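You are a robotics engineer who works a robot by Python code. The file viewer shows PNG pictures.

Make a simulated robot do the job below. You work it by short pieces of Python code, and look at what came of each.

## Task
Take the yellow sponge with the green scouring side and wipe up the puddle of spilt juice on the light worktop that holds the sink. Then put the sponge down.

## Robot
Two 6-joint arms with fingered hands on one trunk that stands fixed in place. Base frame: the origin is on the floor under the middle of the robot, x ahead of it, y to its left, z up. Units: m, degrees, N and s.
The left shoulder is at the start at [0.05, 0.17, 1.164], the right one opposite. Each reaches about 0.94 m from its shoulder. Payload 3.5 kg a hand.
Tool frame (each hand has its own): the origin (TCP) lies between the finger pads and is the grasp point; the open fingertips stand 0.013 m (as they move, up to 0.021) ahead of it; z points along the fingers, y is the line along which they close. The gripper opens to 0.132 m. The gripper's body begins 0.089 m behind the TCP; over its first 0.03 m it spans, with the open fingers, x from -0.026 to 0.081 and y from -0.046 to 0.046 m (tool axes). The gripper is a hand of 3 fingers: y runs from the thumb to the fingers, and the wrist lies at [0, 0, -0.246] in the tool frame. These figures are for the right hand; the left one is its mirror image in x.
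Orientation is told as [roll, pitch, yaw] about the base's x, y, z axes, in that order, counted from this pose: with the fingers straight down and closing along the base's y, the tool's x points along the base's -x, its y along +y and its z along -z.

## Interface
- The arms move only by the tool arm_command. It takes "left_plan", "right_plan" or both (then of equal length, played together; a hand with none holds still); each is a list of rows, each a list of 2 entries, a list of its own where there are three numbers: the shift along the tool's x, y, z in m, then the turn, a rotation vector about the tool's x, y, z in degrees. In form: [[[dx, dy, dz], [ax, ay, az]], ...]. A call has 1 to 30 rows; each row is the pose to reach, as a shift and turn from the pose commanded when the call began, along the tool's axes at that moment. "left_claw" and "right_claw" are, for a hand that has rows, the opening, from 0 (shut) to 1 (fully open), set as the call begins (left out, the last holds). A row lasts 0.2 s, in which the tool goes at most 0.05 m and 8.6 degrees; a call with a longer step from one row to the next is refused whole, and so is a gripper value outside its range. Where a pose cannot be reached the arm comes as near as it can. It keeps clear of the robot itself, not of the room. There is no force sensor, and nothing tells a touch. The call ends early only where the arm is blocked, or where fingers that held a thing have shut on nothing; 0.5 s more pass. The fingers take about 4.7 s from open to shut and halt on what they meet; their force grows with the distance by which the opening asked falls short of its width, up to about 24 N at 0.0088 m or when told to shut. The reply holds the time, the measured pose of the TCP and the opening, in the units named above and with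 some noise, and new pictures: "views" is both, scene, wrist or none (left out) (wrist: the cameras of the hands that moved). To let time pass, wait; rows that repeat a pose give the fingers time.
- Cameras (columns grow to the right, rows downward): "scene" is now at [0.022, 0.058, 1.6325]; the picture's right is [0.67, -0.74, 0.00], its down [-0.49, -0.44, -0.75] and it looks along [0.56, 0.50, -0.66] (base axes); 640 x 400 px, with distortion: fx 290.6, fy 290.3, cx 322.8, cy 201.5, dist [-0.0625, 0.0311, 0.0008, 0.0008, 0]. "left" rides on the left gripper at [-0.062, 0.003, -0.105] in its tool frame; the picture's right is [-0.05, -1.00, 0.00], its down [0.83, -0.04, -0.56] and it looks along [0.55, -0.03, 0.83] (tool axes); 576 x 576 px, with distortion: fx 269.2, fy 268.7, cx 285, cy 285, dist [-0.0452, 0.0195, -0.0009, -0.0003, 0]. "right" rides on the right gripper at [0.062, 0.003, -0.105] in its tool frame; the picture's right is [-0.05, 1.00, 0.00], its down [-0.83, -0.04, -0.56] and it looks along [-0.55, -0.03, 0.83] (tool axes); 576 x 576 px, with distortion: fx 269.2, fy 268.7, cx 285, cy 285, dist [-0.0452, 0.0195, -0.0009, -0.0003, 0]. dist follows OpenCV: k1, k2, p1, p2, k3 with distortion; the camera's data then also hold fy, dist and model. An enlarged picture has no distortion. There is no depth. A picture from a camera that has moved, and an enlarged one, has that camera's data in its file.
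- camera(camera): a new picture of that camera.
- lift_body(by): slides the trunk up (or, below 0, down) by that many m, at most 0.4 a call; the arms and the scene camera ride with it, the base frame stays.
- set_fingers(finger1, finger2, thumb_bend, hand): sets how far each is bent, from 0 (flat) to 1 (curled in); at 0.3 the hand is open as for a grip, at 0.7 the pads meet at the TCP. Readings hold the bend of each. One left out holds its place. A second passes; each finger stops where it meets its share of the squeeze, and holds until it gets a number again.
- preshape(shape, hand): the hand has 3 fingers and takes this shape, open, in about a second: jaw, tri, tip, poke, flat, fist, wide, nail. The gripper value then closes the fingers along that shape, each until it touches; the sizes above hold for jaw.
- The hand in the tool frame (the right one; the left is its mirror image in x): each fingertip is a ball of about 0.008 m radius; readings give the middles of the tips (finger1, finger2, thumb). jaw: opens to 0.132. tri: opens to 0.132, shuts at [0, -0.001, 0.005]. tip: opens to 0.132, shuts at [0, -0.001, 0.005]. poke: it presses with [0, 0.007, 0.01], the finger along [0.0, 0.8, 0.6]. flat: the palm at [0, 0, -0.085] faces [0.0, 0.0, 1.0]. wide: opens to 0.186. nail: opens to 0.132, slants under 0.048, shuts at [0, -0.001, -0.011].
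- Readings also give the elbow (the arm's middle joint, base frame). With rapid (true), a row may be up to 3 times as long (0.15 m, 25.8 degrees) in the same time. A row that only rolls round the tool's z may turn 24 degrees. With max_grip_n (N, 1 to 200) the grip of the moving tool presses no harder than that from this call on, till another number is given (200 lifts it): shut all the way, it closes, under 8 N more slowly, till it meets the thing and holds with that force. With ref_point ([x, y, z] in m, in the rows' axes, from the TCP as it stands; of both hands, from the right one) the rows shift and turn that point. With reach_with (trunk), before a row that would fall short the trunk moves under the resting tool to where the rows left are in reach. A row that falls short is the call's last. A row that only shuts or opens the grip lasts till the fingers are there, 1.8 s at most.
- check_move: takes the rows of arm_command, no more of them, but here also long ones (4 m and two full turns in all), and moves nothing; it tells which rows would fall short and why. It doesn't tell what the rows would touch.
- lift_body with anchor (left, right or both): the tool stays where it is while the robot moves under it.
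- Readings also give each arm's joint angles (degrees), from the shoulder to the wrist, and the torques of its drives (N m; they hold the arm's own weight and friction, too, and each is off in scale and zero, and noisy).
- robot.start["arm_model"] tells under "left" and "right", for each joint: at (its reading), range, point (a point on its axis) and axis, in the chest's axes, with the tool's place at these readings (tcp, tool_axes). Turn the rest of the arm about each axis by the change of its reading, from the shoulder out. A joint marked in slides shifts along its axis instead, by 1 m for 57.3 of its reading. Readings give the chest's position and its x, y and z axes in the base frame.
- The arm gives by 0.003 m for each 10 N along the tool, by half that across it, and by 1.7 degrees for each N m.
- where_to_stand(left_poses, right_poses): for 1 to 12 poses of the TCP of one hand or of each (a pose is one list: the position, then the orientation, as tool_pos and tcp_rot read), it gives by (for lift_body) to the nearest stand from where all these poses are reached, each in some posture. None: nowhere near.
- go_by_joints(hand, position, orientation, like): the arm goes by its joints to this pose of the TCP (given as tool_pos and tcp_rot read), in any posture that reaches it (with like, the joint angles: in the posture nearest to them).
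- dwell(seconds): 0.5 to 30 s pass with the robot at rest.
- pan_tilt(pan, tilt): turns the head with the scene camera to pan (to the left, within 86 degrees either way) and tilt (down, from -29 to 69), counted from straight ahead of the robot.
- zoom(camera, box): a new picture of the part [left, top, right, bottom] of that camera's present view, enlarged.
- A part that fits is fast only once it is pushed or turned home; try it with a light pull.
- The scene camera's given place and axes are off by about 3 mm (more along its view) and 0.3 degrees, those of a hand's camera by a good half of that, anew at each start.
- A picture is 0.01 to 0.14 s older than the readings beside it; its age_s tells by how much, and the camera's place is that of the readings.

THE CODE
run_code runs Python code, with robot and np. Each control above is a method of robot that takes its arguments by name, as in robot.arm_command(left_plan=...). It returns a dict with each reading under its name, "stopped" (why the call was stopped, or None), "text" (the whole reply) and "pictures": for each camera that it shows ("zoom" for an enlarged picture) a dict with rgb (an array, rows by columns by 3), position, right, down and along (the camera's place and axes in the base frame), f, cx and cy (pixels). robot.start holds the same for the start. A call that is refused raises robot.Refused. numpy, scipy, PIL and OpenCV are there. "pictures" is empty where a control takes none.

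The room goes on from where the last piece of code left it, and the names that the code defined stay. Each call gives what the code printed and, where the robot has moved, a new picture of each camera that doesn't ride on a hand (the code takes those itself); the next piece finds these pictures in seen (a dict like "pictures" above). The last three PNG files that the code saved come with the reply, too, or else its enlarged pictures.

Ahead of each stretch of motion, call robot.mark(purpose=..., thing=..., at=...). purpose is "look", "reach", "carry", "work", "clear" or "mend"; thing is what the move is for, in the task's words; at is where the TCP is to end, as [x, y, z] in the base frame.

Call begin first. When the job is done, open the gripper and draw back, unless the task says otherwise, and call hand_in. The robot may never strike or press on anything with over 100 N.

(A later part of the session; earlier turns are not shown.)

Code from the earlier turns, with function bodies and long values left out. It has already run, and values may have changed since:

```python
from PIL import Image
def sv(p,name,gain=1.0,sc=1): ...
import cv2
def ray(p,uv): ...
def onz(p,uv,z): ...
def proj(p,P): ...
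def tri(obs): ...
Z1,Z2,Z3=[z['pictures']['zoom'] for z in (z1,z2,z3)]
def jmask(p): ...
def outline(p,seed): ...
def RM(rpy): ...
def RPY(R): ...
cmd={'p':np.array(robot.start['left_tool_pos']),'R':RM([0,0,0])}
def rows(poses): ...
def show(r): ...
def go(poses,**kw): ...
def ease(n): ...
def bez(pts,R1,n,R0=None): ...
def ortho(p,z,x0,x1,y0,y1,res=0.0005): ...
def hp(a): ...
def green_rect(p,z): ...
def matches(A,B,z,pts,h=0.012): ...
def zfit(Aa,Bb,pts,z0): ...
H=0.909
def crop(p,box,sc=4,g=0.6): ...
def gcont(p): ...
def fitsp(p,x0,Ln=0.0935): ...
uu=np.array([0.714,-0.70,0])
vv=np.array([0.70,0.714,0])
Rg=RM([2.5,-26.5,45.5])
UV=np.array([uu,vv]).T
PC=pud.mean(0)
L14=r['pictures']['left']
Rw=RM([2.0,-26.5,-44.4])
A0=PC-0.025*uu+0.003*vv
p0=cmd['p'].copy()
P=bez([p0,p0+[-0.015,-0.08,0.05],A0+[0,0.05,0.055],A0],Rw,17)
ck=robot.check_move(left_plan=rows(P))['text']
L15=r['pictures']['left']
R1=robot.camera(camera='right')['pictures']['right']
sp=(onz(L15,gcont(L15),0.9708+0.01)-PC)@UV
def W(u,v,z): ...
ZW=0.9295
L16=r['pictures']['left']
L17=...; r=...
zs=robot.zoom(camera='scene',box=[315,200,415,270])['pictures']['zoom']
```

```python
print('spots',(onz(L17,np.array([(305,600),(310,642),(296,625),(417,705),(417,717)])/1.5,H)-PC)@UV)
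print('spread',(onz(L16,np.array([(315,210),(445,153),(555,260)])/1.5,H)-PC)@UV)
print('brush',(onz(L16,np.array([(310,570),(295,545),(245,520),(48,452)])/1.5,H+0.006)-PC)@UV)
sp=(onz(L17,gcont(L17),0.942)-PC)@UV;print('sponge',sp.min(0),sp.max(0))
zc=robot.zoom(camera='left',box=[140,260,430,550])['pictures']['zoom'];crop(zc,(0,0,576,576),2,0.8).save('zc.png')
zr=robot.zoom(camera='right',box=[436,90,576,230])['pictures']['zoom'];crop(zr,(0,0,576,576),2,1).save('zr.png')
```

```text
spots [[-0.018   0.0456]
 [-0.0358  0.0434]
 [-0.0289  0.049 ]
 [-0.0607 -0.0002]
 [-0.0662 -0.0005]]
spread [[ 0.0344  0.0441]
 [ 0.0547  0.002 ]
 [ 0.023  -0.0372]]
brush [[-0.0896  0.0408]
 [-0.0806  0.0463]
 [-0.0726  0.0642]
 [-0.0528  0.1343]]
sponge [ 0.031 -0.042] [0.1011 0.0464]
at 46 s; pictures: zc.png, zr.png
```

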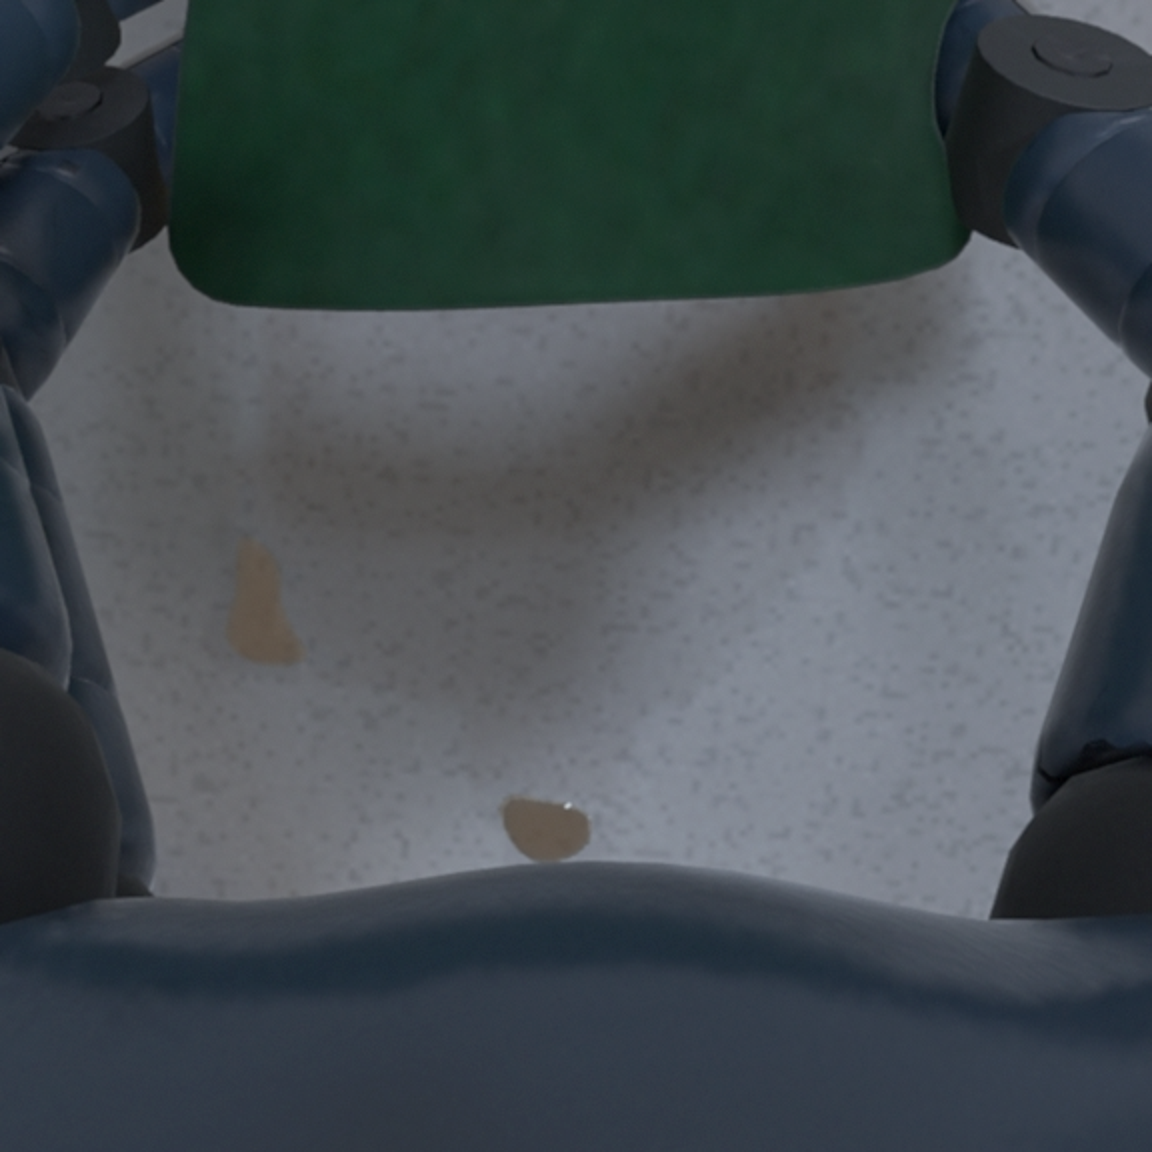

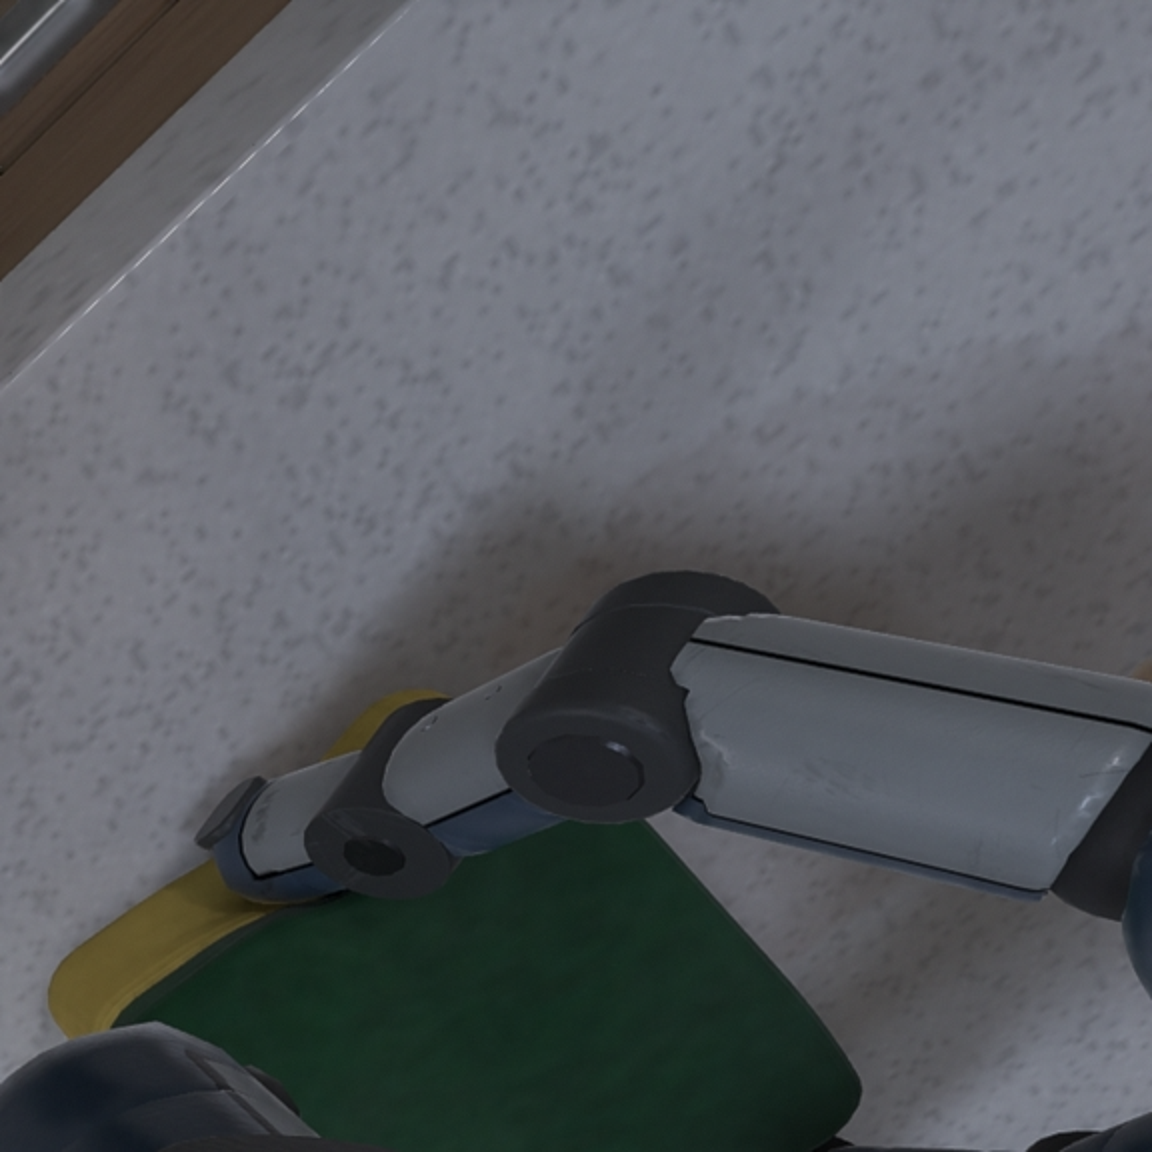

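```python
from scipy.interpolate import PchipInterpolator
def path(wp,n):
    wp=np.array(wp,float);d=np.r_[0,np.cumsum(np.linalg.norm(np.diff(wp,axis=0),axis=1))]
    f=PchipInterpolator(d/d[-1],wp)
    w=np.minimum(1,np.minimum(np.arange(1,n+1),np.arange(n,0,-1))/3.);t=np.cumsum(w)/w.sum()
    return f(np.minimum(t,1))
wp=[(0.06,0.003),(0.035,0.02),(-0.005,0.021),(-0.026,0.017),(-0.035,-0.012),(-0.06,-0.025),(-0.03,-0.024),(0.03,-0.016),(0.08,-0.004)]
Q=path(wp,30)
ZW=0.929
robot.mark(purpose='work',thing='puddle of spilt juice',at=W(*Q[-1],ZW).tolist())
r=go([(W(u,v,ZW),Rw) for u,v in Q],views='wrist')
L18=r['pictures']['left'];sv(L18,'L18.png',1.4,1.5)
zc=robot.zoom(camera='left',box=[140,260,430,550])['pictures']['zoom'];crop(zc,(0,0,576,576),2,0.8).save('zc.png')
zs=robot.zoom(camera='scene',box=[315,200,415,270])['pictures']['zoom'];crop(zs,(0,0,640,397),2).save('zs.png')
```

```text
None {'clock': 52.1, 'left_tool_pos': [0.617, 0.3329, 0.9306], 'left_tcp_rot': [1.9, -26.5, -44.3], 'left_opening': 0.0723, 'left_joint angles': [25.9, 88.7, 0.0, 6.7, 24.7, -78.3, 17.3], 'left_joint torques': [-0.82, 12.78, -0.14, -1.39, 0.54, 0.34, 0.0], 'chest position': [0.0014, 0.0009, 1.1626]}
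at 52 s; pictures: scene, L18.png, zc.png, zs.png
```

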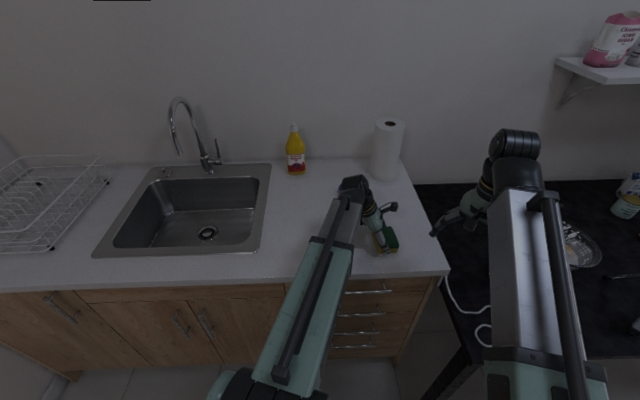

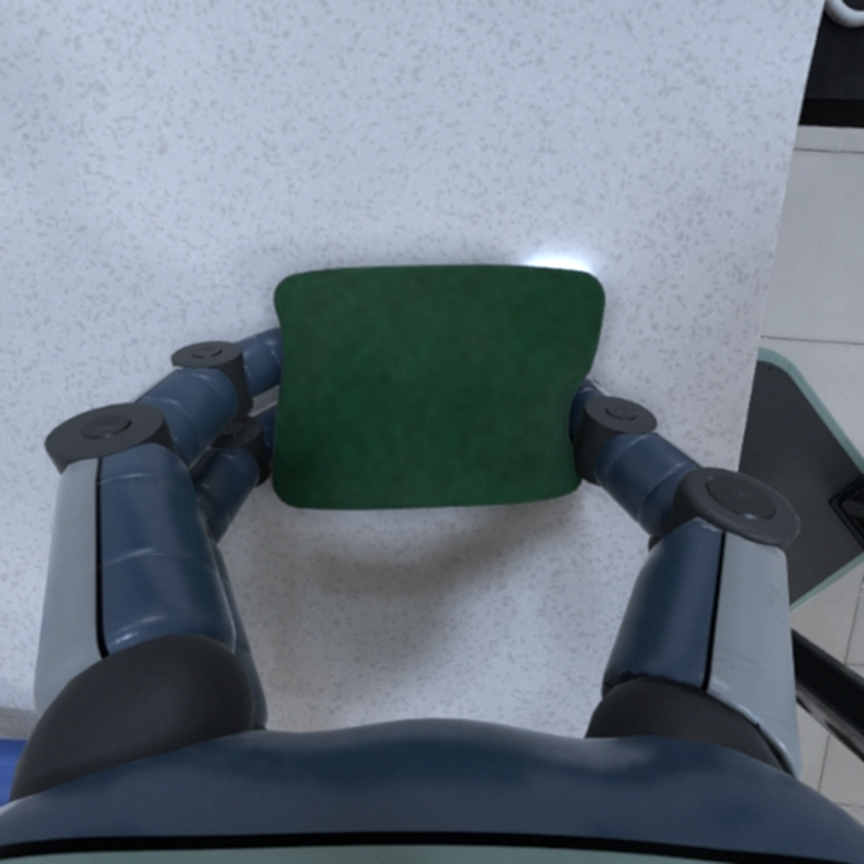

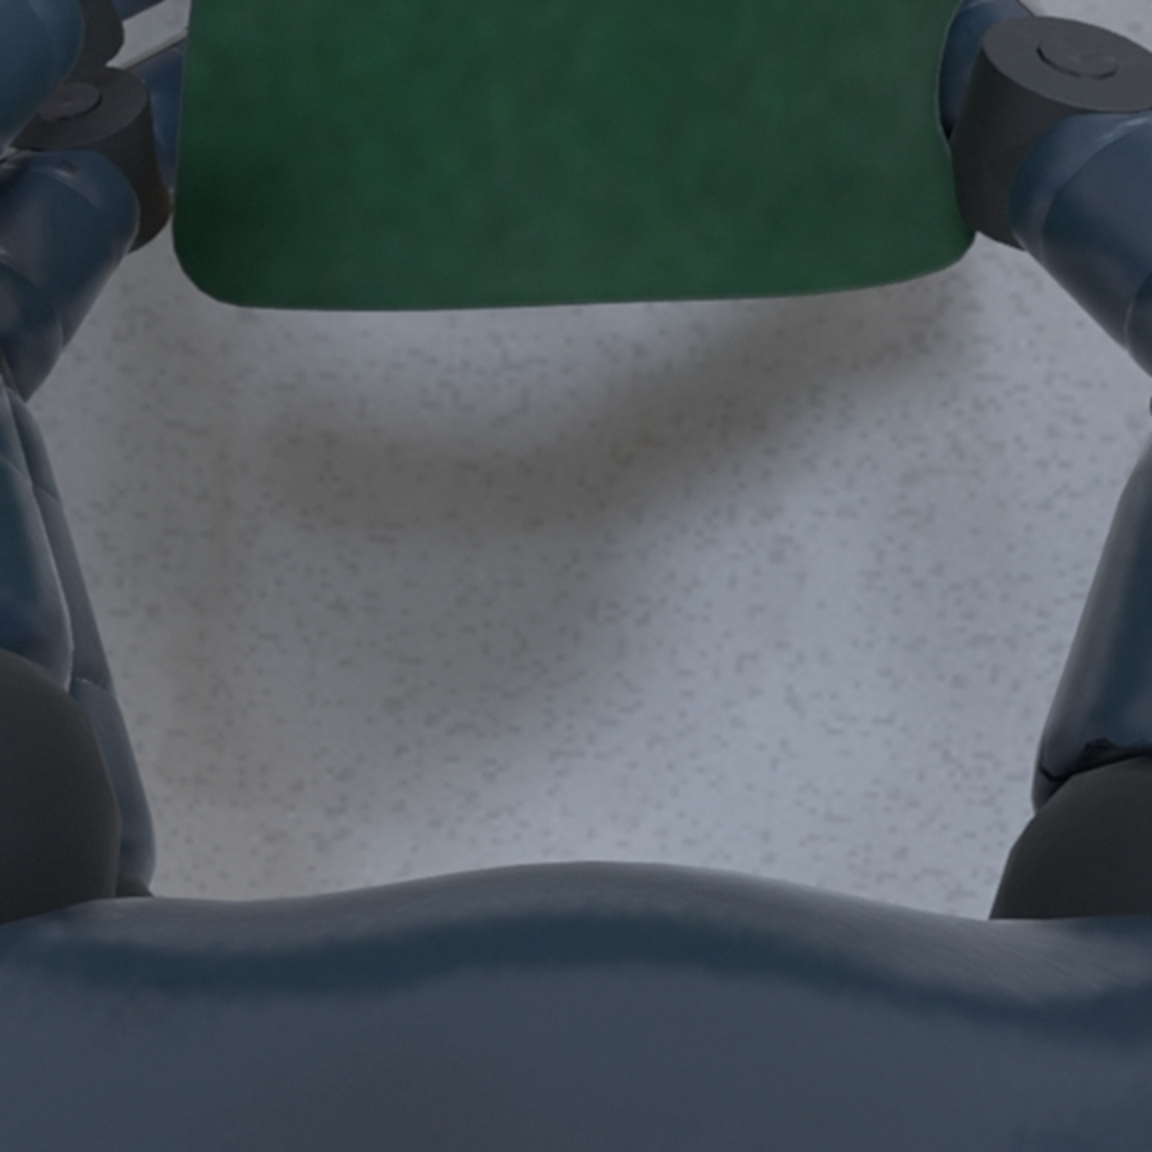

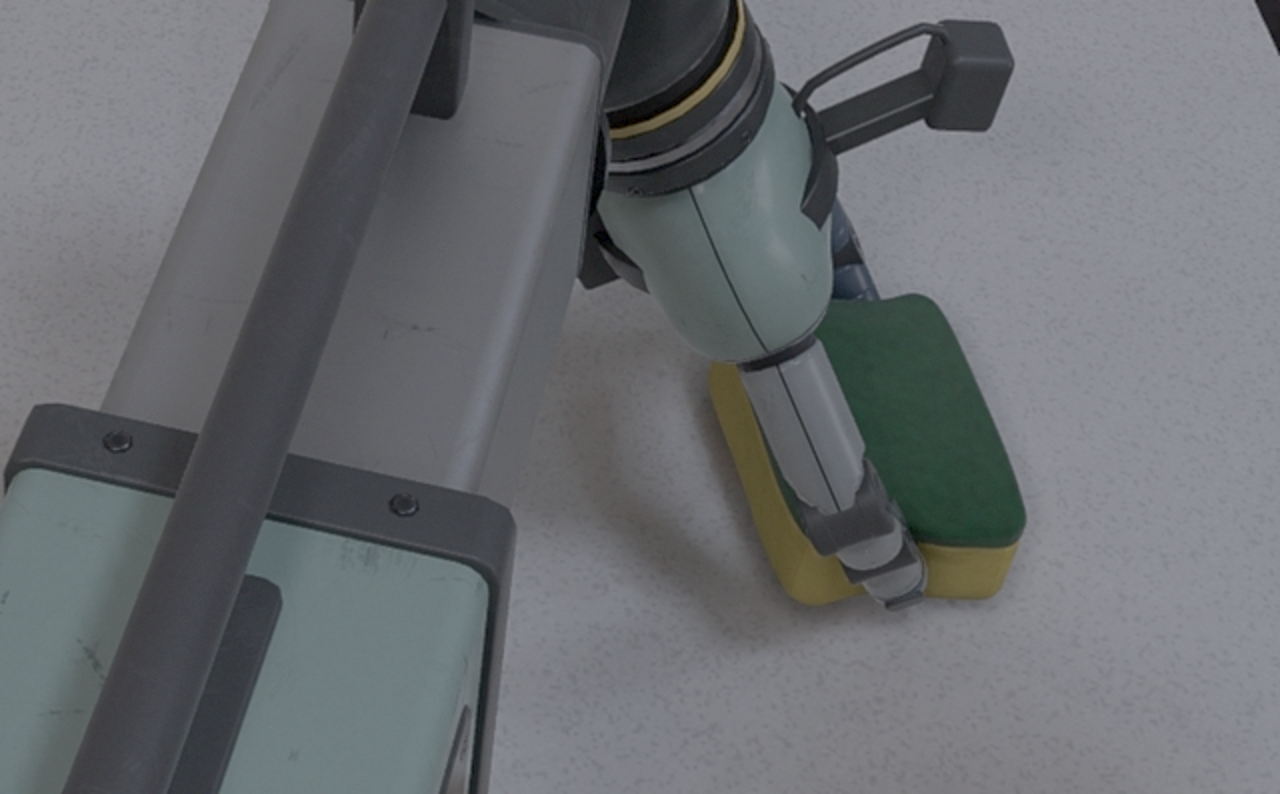

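```python
Rp=RM([2.0,-26.5,50])
D=np.array([0.565,0.786,0])+0.028*uu-0.004*vv-0.006*np.array([np.cos(np.radians(50)),np.sin(np.radians(50)),0]);D[2]=0.9335
robot.mark(purpose='carry',thing='yellow sponge with the green scouring side',at=D.tolist())
p0=cmd['p'].copy()
P=bez([p0,p0+[0,0,0.09],[0.60,0.53,1.05],D+[0,-0.02,0.085],D+[0,0,0.025]],Rp,20)
print(np.array([p for p,_ in P]))
ck=robot.check_move(left_plan=rows(P+[(D,Rp)]))['text'];print(ck)
assert ck.startswith('every')
r=go(P,views='wrist')
L19=r['pictures']['left'];sv(L19,'L19.png',1.4,1.5)
zs=robot.zoom(camera='scene',box=[318,210,408,270])['pictures']['zoom'];crop(zs,(0,0,640,397),2).save('zs.png')
zr=robot.zoom(camera='right',box=[406,85,576,255])['pictures']['zoom'];crop(zr,(0,0,576,576),2,1).save('zr.png')
```

```text
[[0.6163 0.3362 0.9312]
 [0.6163 0.3368 0.9376]
 [0.6161 0.3395 0.9476]
 [0.6155 0.3461 0.9601]
 [0.6144 0.3588 0.9741]
 [0.6126 0.3792 0.9881]
 [0.61   0.4081 1.0008]
 [0.6067 0.4451 1.0111]
 [0.6027 0.4886 1.018 ]
 [0.5983 0.536  1.0211]
 [0.5939 0.584  1.0203]
 [0.5896 0.6293 1.0159]
 [0.5859 0.6691 1.0087]
 [0.5829 0.7014 0.9996]
 [0.5808 0.7255 0.9896]
 [0.5794 0.7417 0.9797]
 [0.5787 0.7514 0.971 ]
 [0.5784 0.7563 0.9643]
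 [0.5783 0.7584 0.96  ]
 [0.5783 0.7589 0.9585]]
every row is in reach
left fingertips at the last pose, as now bent (base frame): [[0.552, 0.795, 0.936], [0.539, 0.778, 0.925], [0.615, 0.73, 0.929]]
None {'clock': 57.3, 'left_tool_pos': [0.5789, 0.7573, 0.9582], 'left_tcp_rot': [2.0, -26.5, 49.9], 'left_opening': 0.0722, 'left_joint angles': [47.0, 91.4, 0.0, 14.9, -3.6, -65.0, 94.2], 'left_joint torques': [0.01, 17.38, -0.04, -0.42, 0.05, 0.41, -0.07], 'chest position': [0.0014, 0.0013, 1.1626]}
at 57 s; pictures: scene, L19.png, zs.png, zr.png
```

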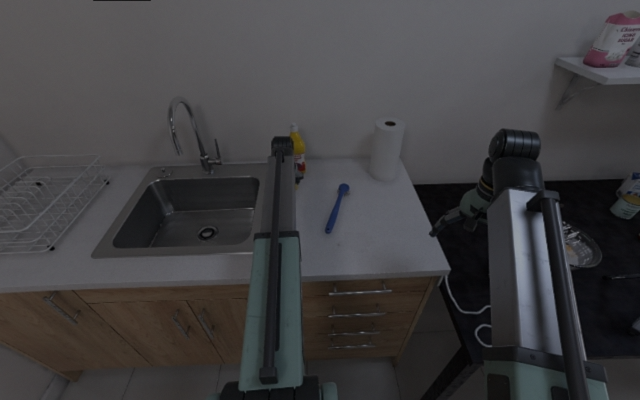

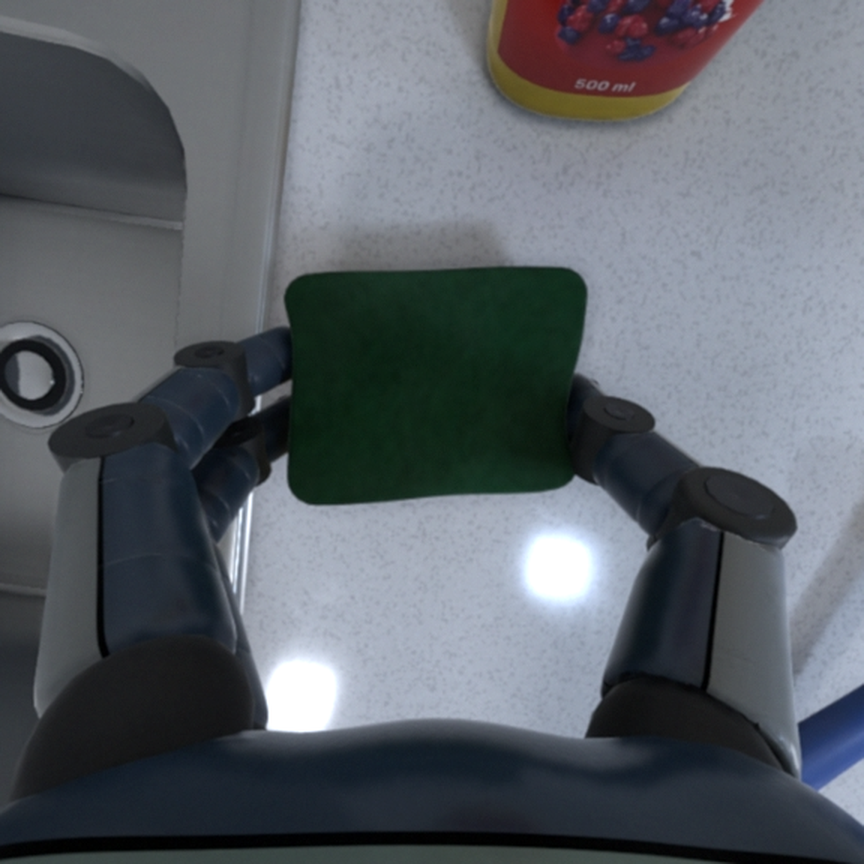

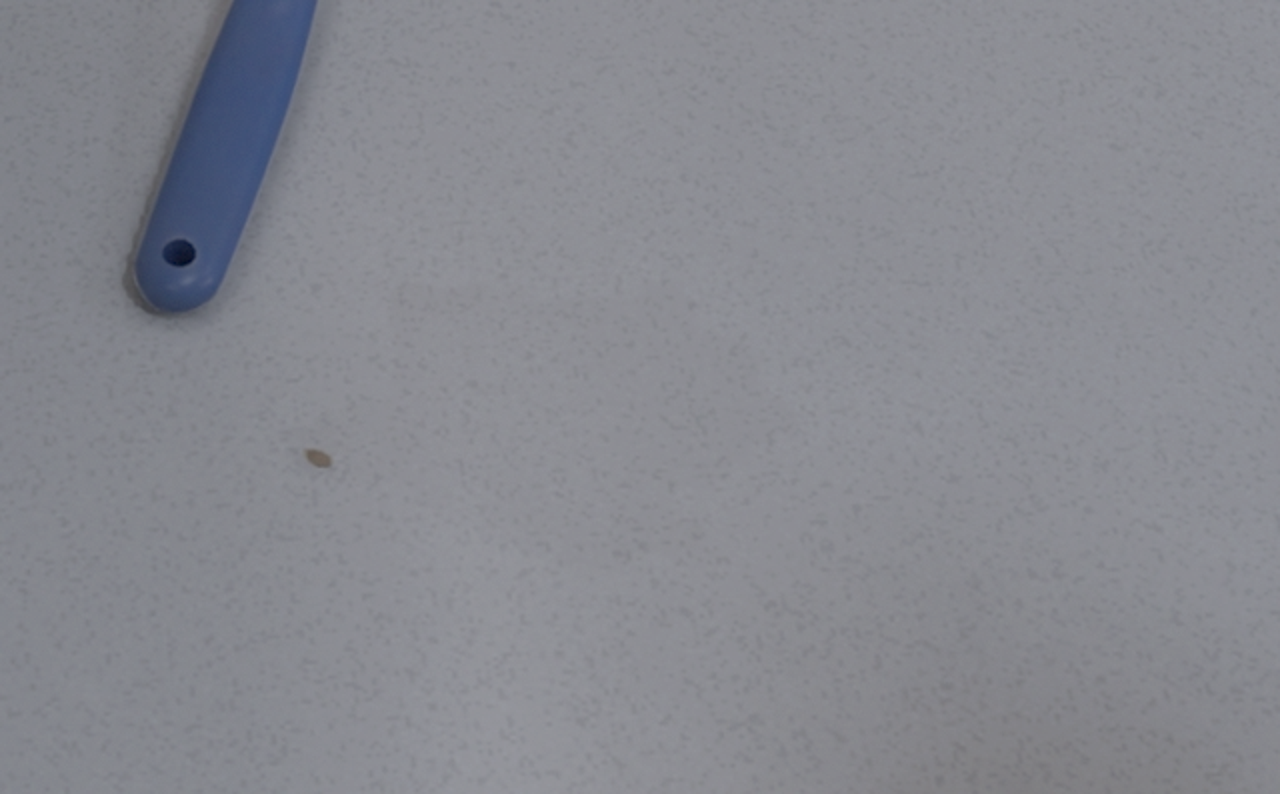

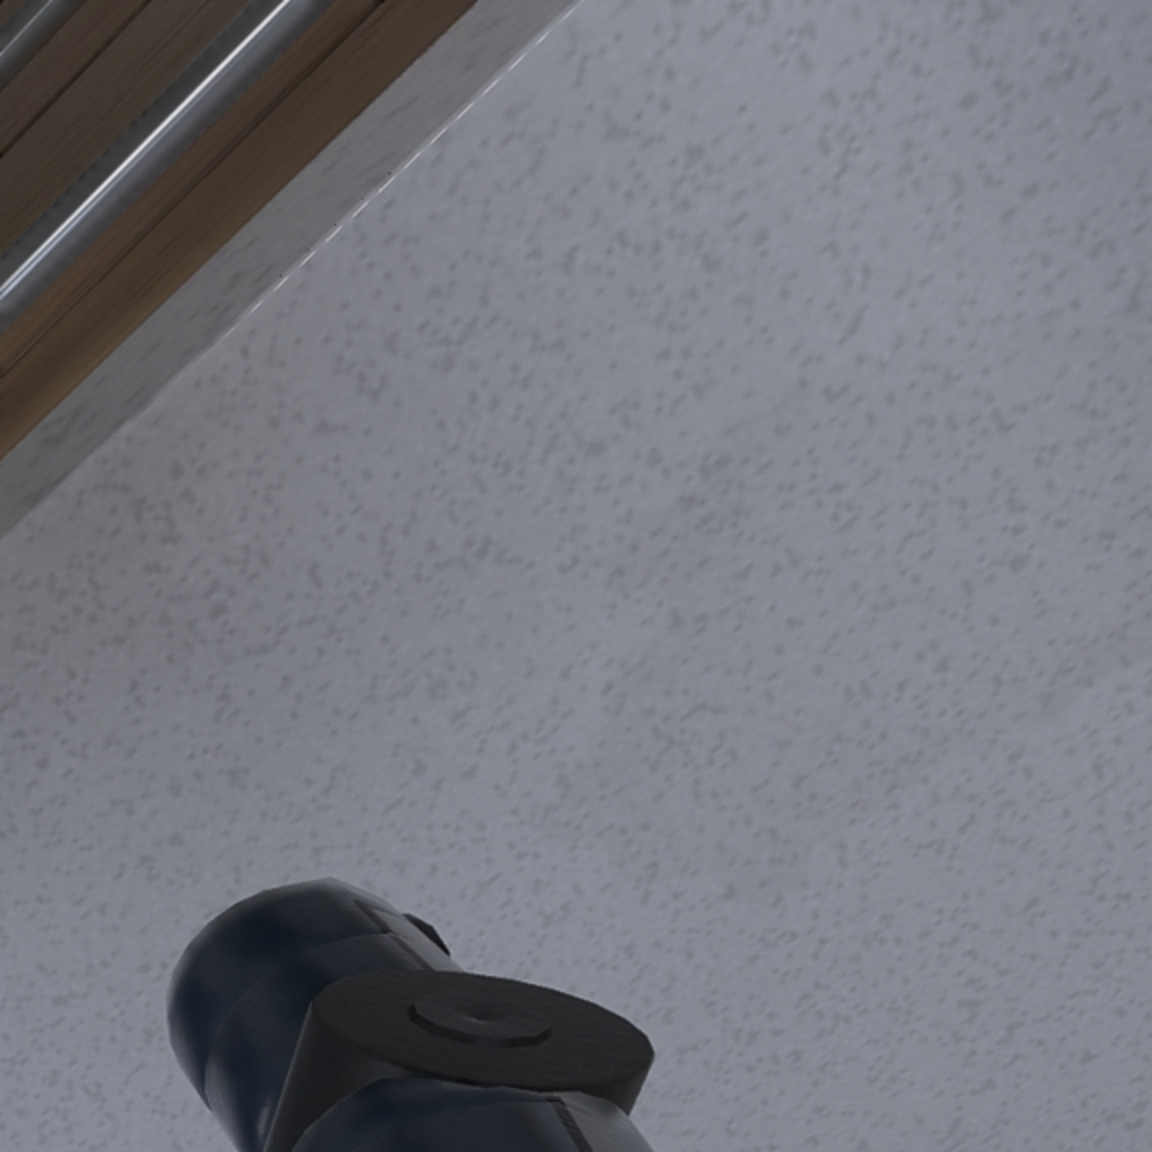

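```python
print((onz(zs,np.array([(319,458),(305,452),(333,465)])/2,H)-PC)@UV)
def orthouv(p,u0,u1,v0,v1,res=0.0003):
    U_,V_=np.meshgrid(np.arange(u0,u1,res),np.arange(v1,v0,-res))
    P=PC+U_.reshape(-1,1)*uu+V_.reshape(-1,1)*vv
    m=proj(p,P).reshape(*U_.shape,2).astype(np.float32)
    return cv2.remap(p['rgb'],m[...,0],m[...,1],cv2.INTER_LINEAR)
zw=robot.zoom(camera='scene',box=[308,205,418,275])['pictures']['zoom']
def tint(p):
    a=cv2.GaussianBlur(orthouv(p,-0.14,0.16,-0.1,0.1).astype(np.float32),(0,0),5)+1
    return np.log(a[...,0]/a[...,2])
t=tint(zw);t0=tint(Z1);m=np.median(t);print(t.max()-m,t0.max()-np.median(t0),np.percentile(t-m,[5,75,90,99]))
Image.fromarray(np.clip(100+(t-m)*2500,0,255).astype(np.uint8)).save('tint.png')
crop(zw,(0,0,640,397),2).save('zw.png')
```

```text
[[-0.0616 -0.0108]
 [-0.0649 -0.0086]
 [-0.0584 -0.0132]]
0.24150129 0.61706394 [-0.0275  0.0074  0.0125  0.0293]
at 57 s; pictures: tint.png, zw.png
```

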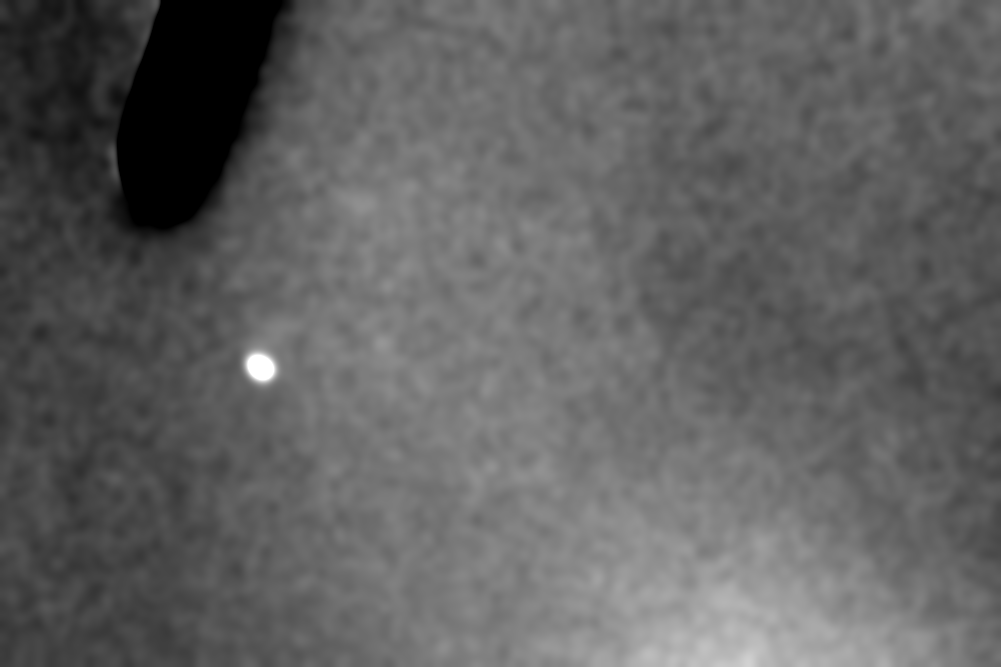

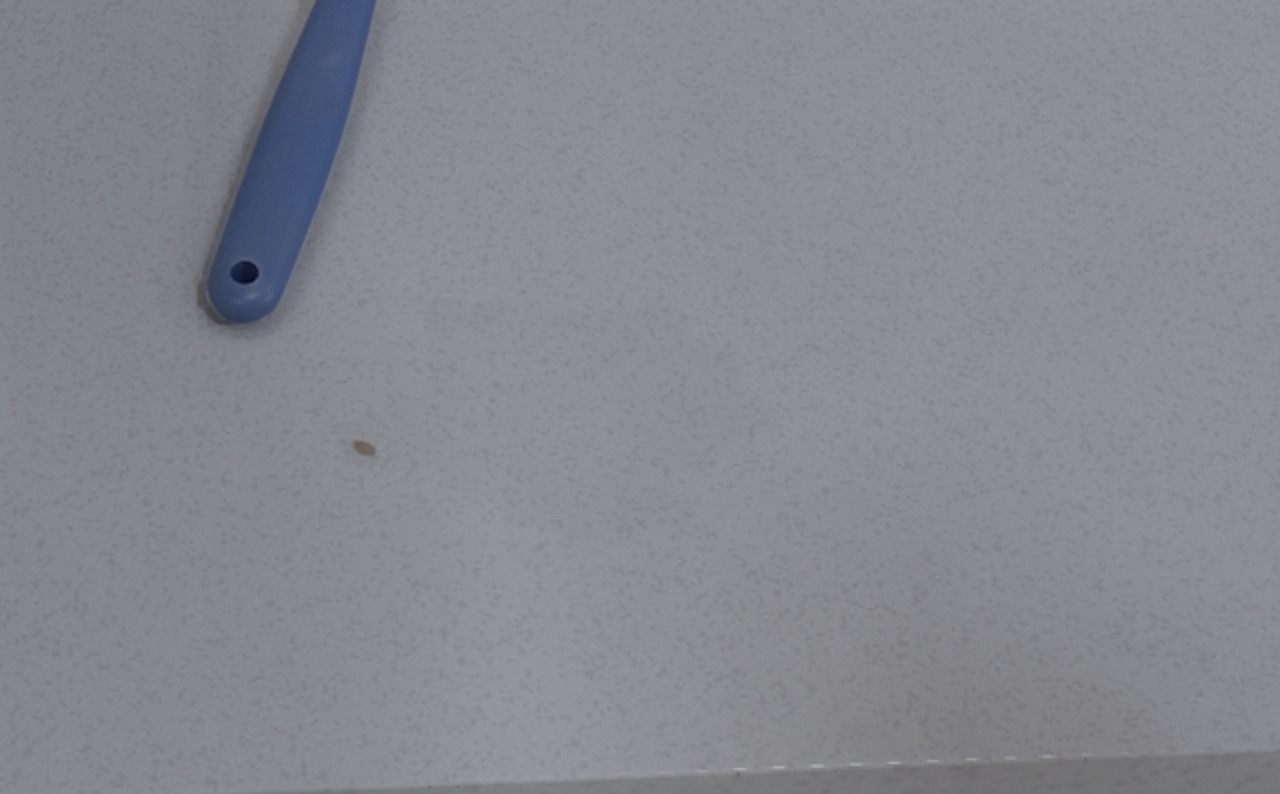

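```python
E=W(-0.064,-0.027,0.929)
robot.mark(purpose='carry',thing='yellow sponge with the green scouring side',at=E.tolist())
p0=cmd['p'].copy()
E1=E+[0,0,0.03]
P=bez([p0,p0+[0,-0.04,0.07],[0.55,0.55,1.04],E+[0.005,0,0.085],E1],Rw,18)
P=P[:-2]+[(E+[0,0,dz],Rw) for dz in (0.026,0.017,0.009,0.003,0)]
print(np.array([p for p,_ in P])[-10:])
ck=robot.check_move(left_plan=rows(P))['text'];print(ck)
assert ck.startswith('every')
r=go(P,views='wrist')
L20=r['pictures']['left'];sv(L20,'L20.png',1.4,1.5)
assert r['stopped'] is None
Q=path([(-0.064,-0.027),(-0.048,-0.022),(-0.03,-0.005),(-0.012,0.013),(0.03,0.016)],200)
tt=np.arange(1,27)/26
idx=PchipInterpolator([0,0.3,0.55,0.85,1],[0,0.1,0.3,0.85,1])(tt)
Q=Q[(idx*199).round().astype(int)]
robot.mark(purpose='work',thing='puddle of spilt juice',at=W(*Q[-1],ZW).tolist())
r=go([(W(u,v,ZW),Rw) for u,v in Q],views='wrist')
L21=r['pictures']['left'];sv(L21,'L21.png',1.4,1.5)
print(proj(L21,W(-0.0616,-0.0108,H))*1.5)
zc=robot.zoom(camera='left',box=[140,260,430,550])['pictures']['zoom'];crop(zc,(0,0,576,576),2,0.8).save('zc.png')
```

```text
[[0.5147 0.4631 1.0025]
 [0.5078 0.4432 0.9925]
 [0.5029 0.4305 0.9823]
 [0.4998 0.4239 0.9729]
 [0.4983 0.4212 0.9655]
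 [0.4974 0.4205 0.955 ]
 [0.4974 0.4205 0.946 ]
 [0.4974 0.4205 0.938 ]
 [0.4974 0.4205 0.932 ]
 [0.4974 0.4205 0.929 ]]
every row is in reach
left fingertips at the last pose, as now bent (base frame): [[0.539, 0.442, 0.931], [0.523, 0.457, 0.921], [0.469, 0.385, 0.924]]
None {'clock': 62.1, 'left_tool_pos': [0.4974, 0.4193, 0.9293], 'left_tcp_rot': [1.8, -26.7, -44.4], 'left_opening': 0.0728, 'left_joint angles': [41.4, 88.4, 0.0, 3.7, 26.5, -84.9, 2.9], 'left_joint torques': [-0.64, 10.42, -0.27, -0.78, 0.36, 0.23, -0.01], 'chest position': [0.0012, 0.0009, 1.1626]}
None {'clock': 68.6, 'left_tool_pos': [0.595, 0.3831, 0.9297], 'left_tcp_rot': [1.9, -26.6, -44.4], 'left_opening': 0.0722, 'left_joint angles': [31.7, 88.6, 0.0, 7.0, 25.6, -80.7, 11.8], 'left_joint torques': [-1.31, 12.0, -0.05, -0.46, 0.5, 0.35, -0.03], 'chest position': [0.0013, 0.0009, 1.1626]}
[[480.7544 649.7149]]
at 69 s; pictures: scene, L20.png, L21.png, zc.png
```

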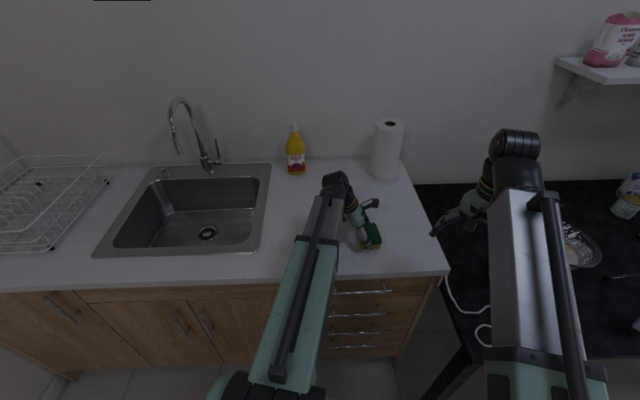

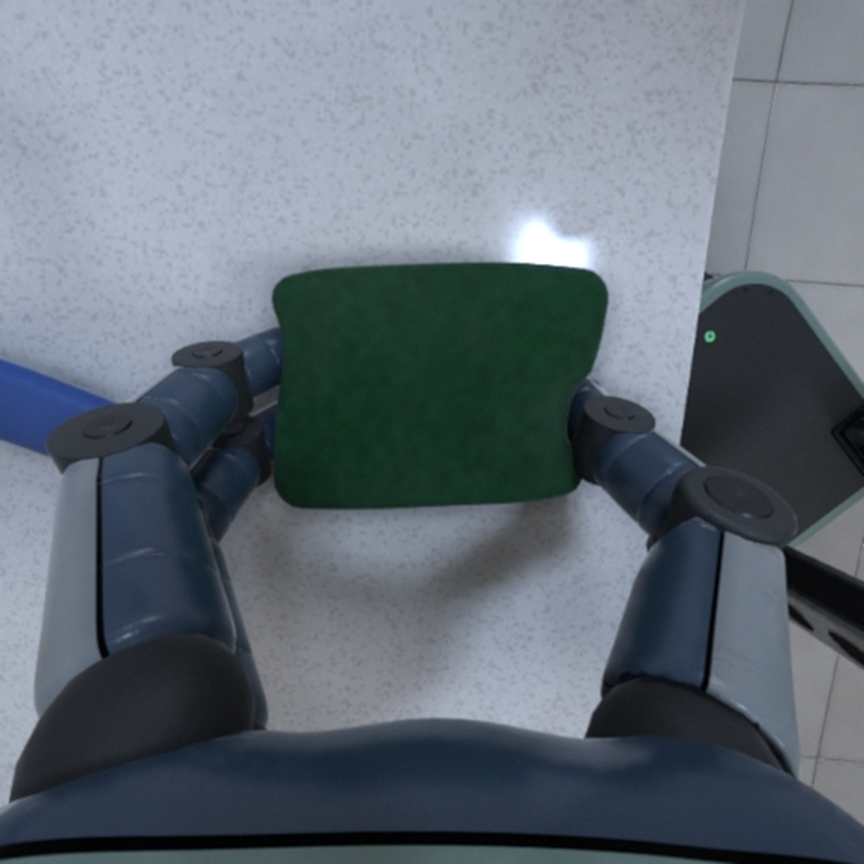

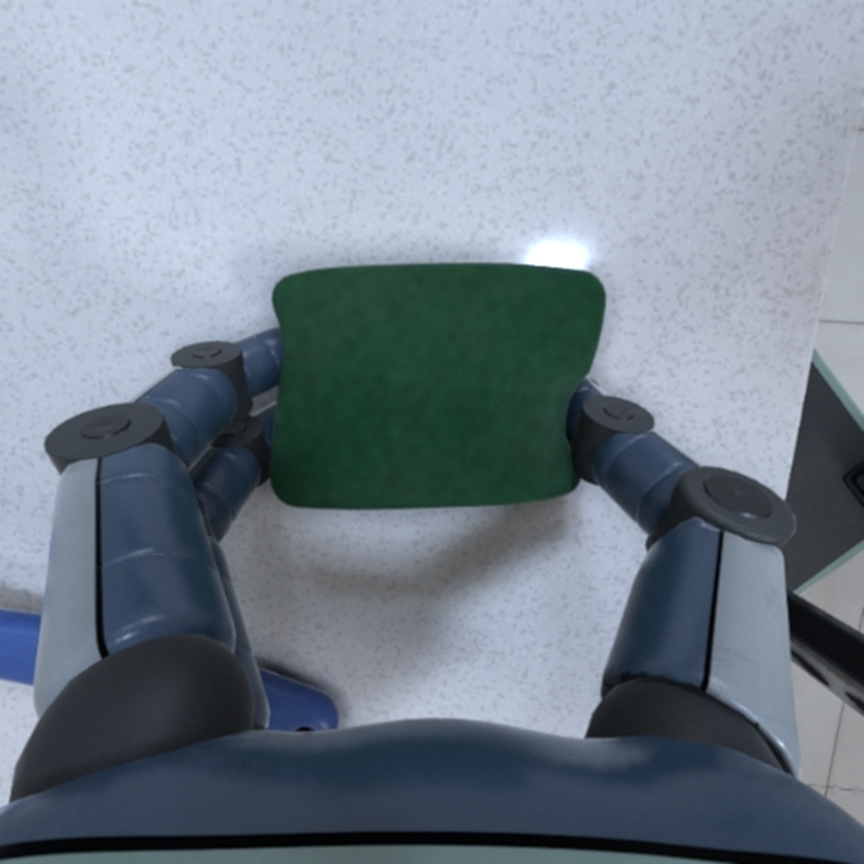

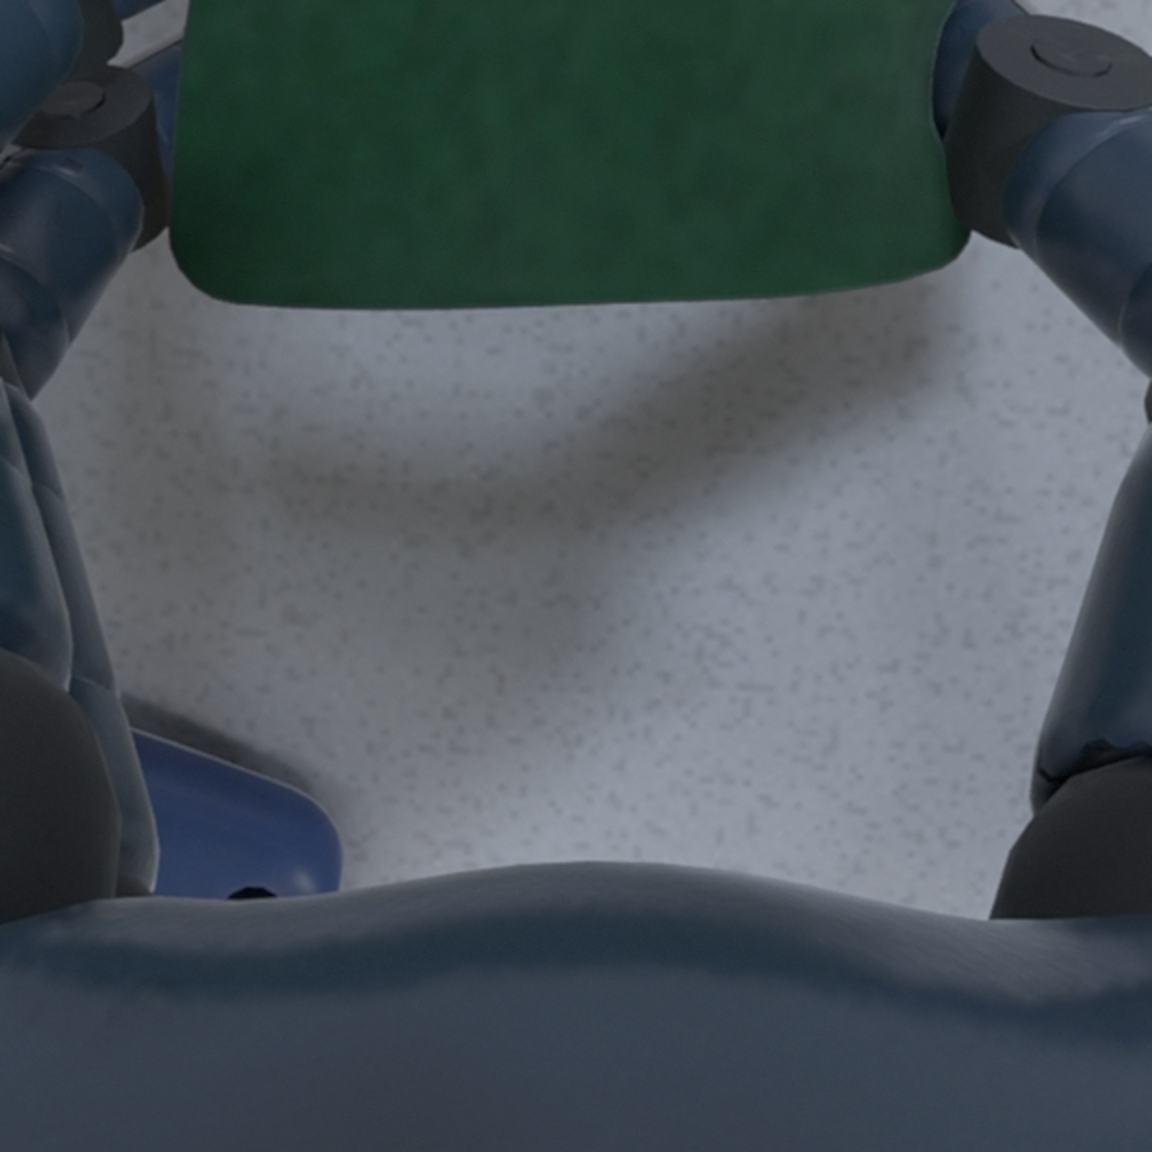

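```python
robot.mark(purpose='carry',thing='yellow sponge with the green scouring side',at=D.tolist())
p0=cmd['p'].copy()
P=bez([p0,p0+[0,0,0.10],[0.585,0.55,1.04],D+[0,-0.02,0.085],D+[0,0,0.025]],Rp,19)
P=P[:-2]+[(D+[0,0,dz],Rp) for dz in (0.021,0.012,0.005,0.001,0)]
ck=robot.check_move(left_plan=rows(P))['text'];print(ck)
assert ck.startswith('every')
r=go(P,views='wrist')
L22=r['pictures']['left'];sv(L22,'L22.png',1.4,1.5)
zw=robot.zoom(camera='scene',box=[308,205,418,275])['pictures']['zoom'];crop(zw,(0,0,640,397),2).save('zw.png')
t=tint(zw);print(t.max()-np.median(t))
zx=robot.zoom(camera='scene',box=[285,160,455,280])['pictures']['zoom'];crop(zx,(0,0,640,397),2).save('zx.png')
```

```text
every row is in reach
left fingertips at the last pose, as now bent (base frame): [[0.552, 0.796, 0.936], [0.54, 0.779, 0.924], [0.615, 0.73, 0.929]]
None {'clock': 73.4, 'left_tool_pos': [0.5778, 0.7579, 0.9326], 'left_tcp_rot': [2.3, -26.3, 49.7], 'left_opening': 0.0725, 'left_joint angles': [46.8, 89.3, 0.0, 15.0, -4.1, -63.1, 94.6], 'left_joint torques': [-0.05, 15.64, -0.07, -0.94, 0.04, 0.57, -0.07], 'chest position': [0.0014, 0.0012, 1.1626]}
0.04017743
at 73 s; pictures: scene, L22.png, zw.png, zx.png
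```

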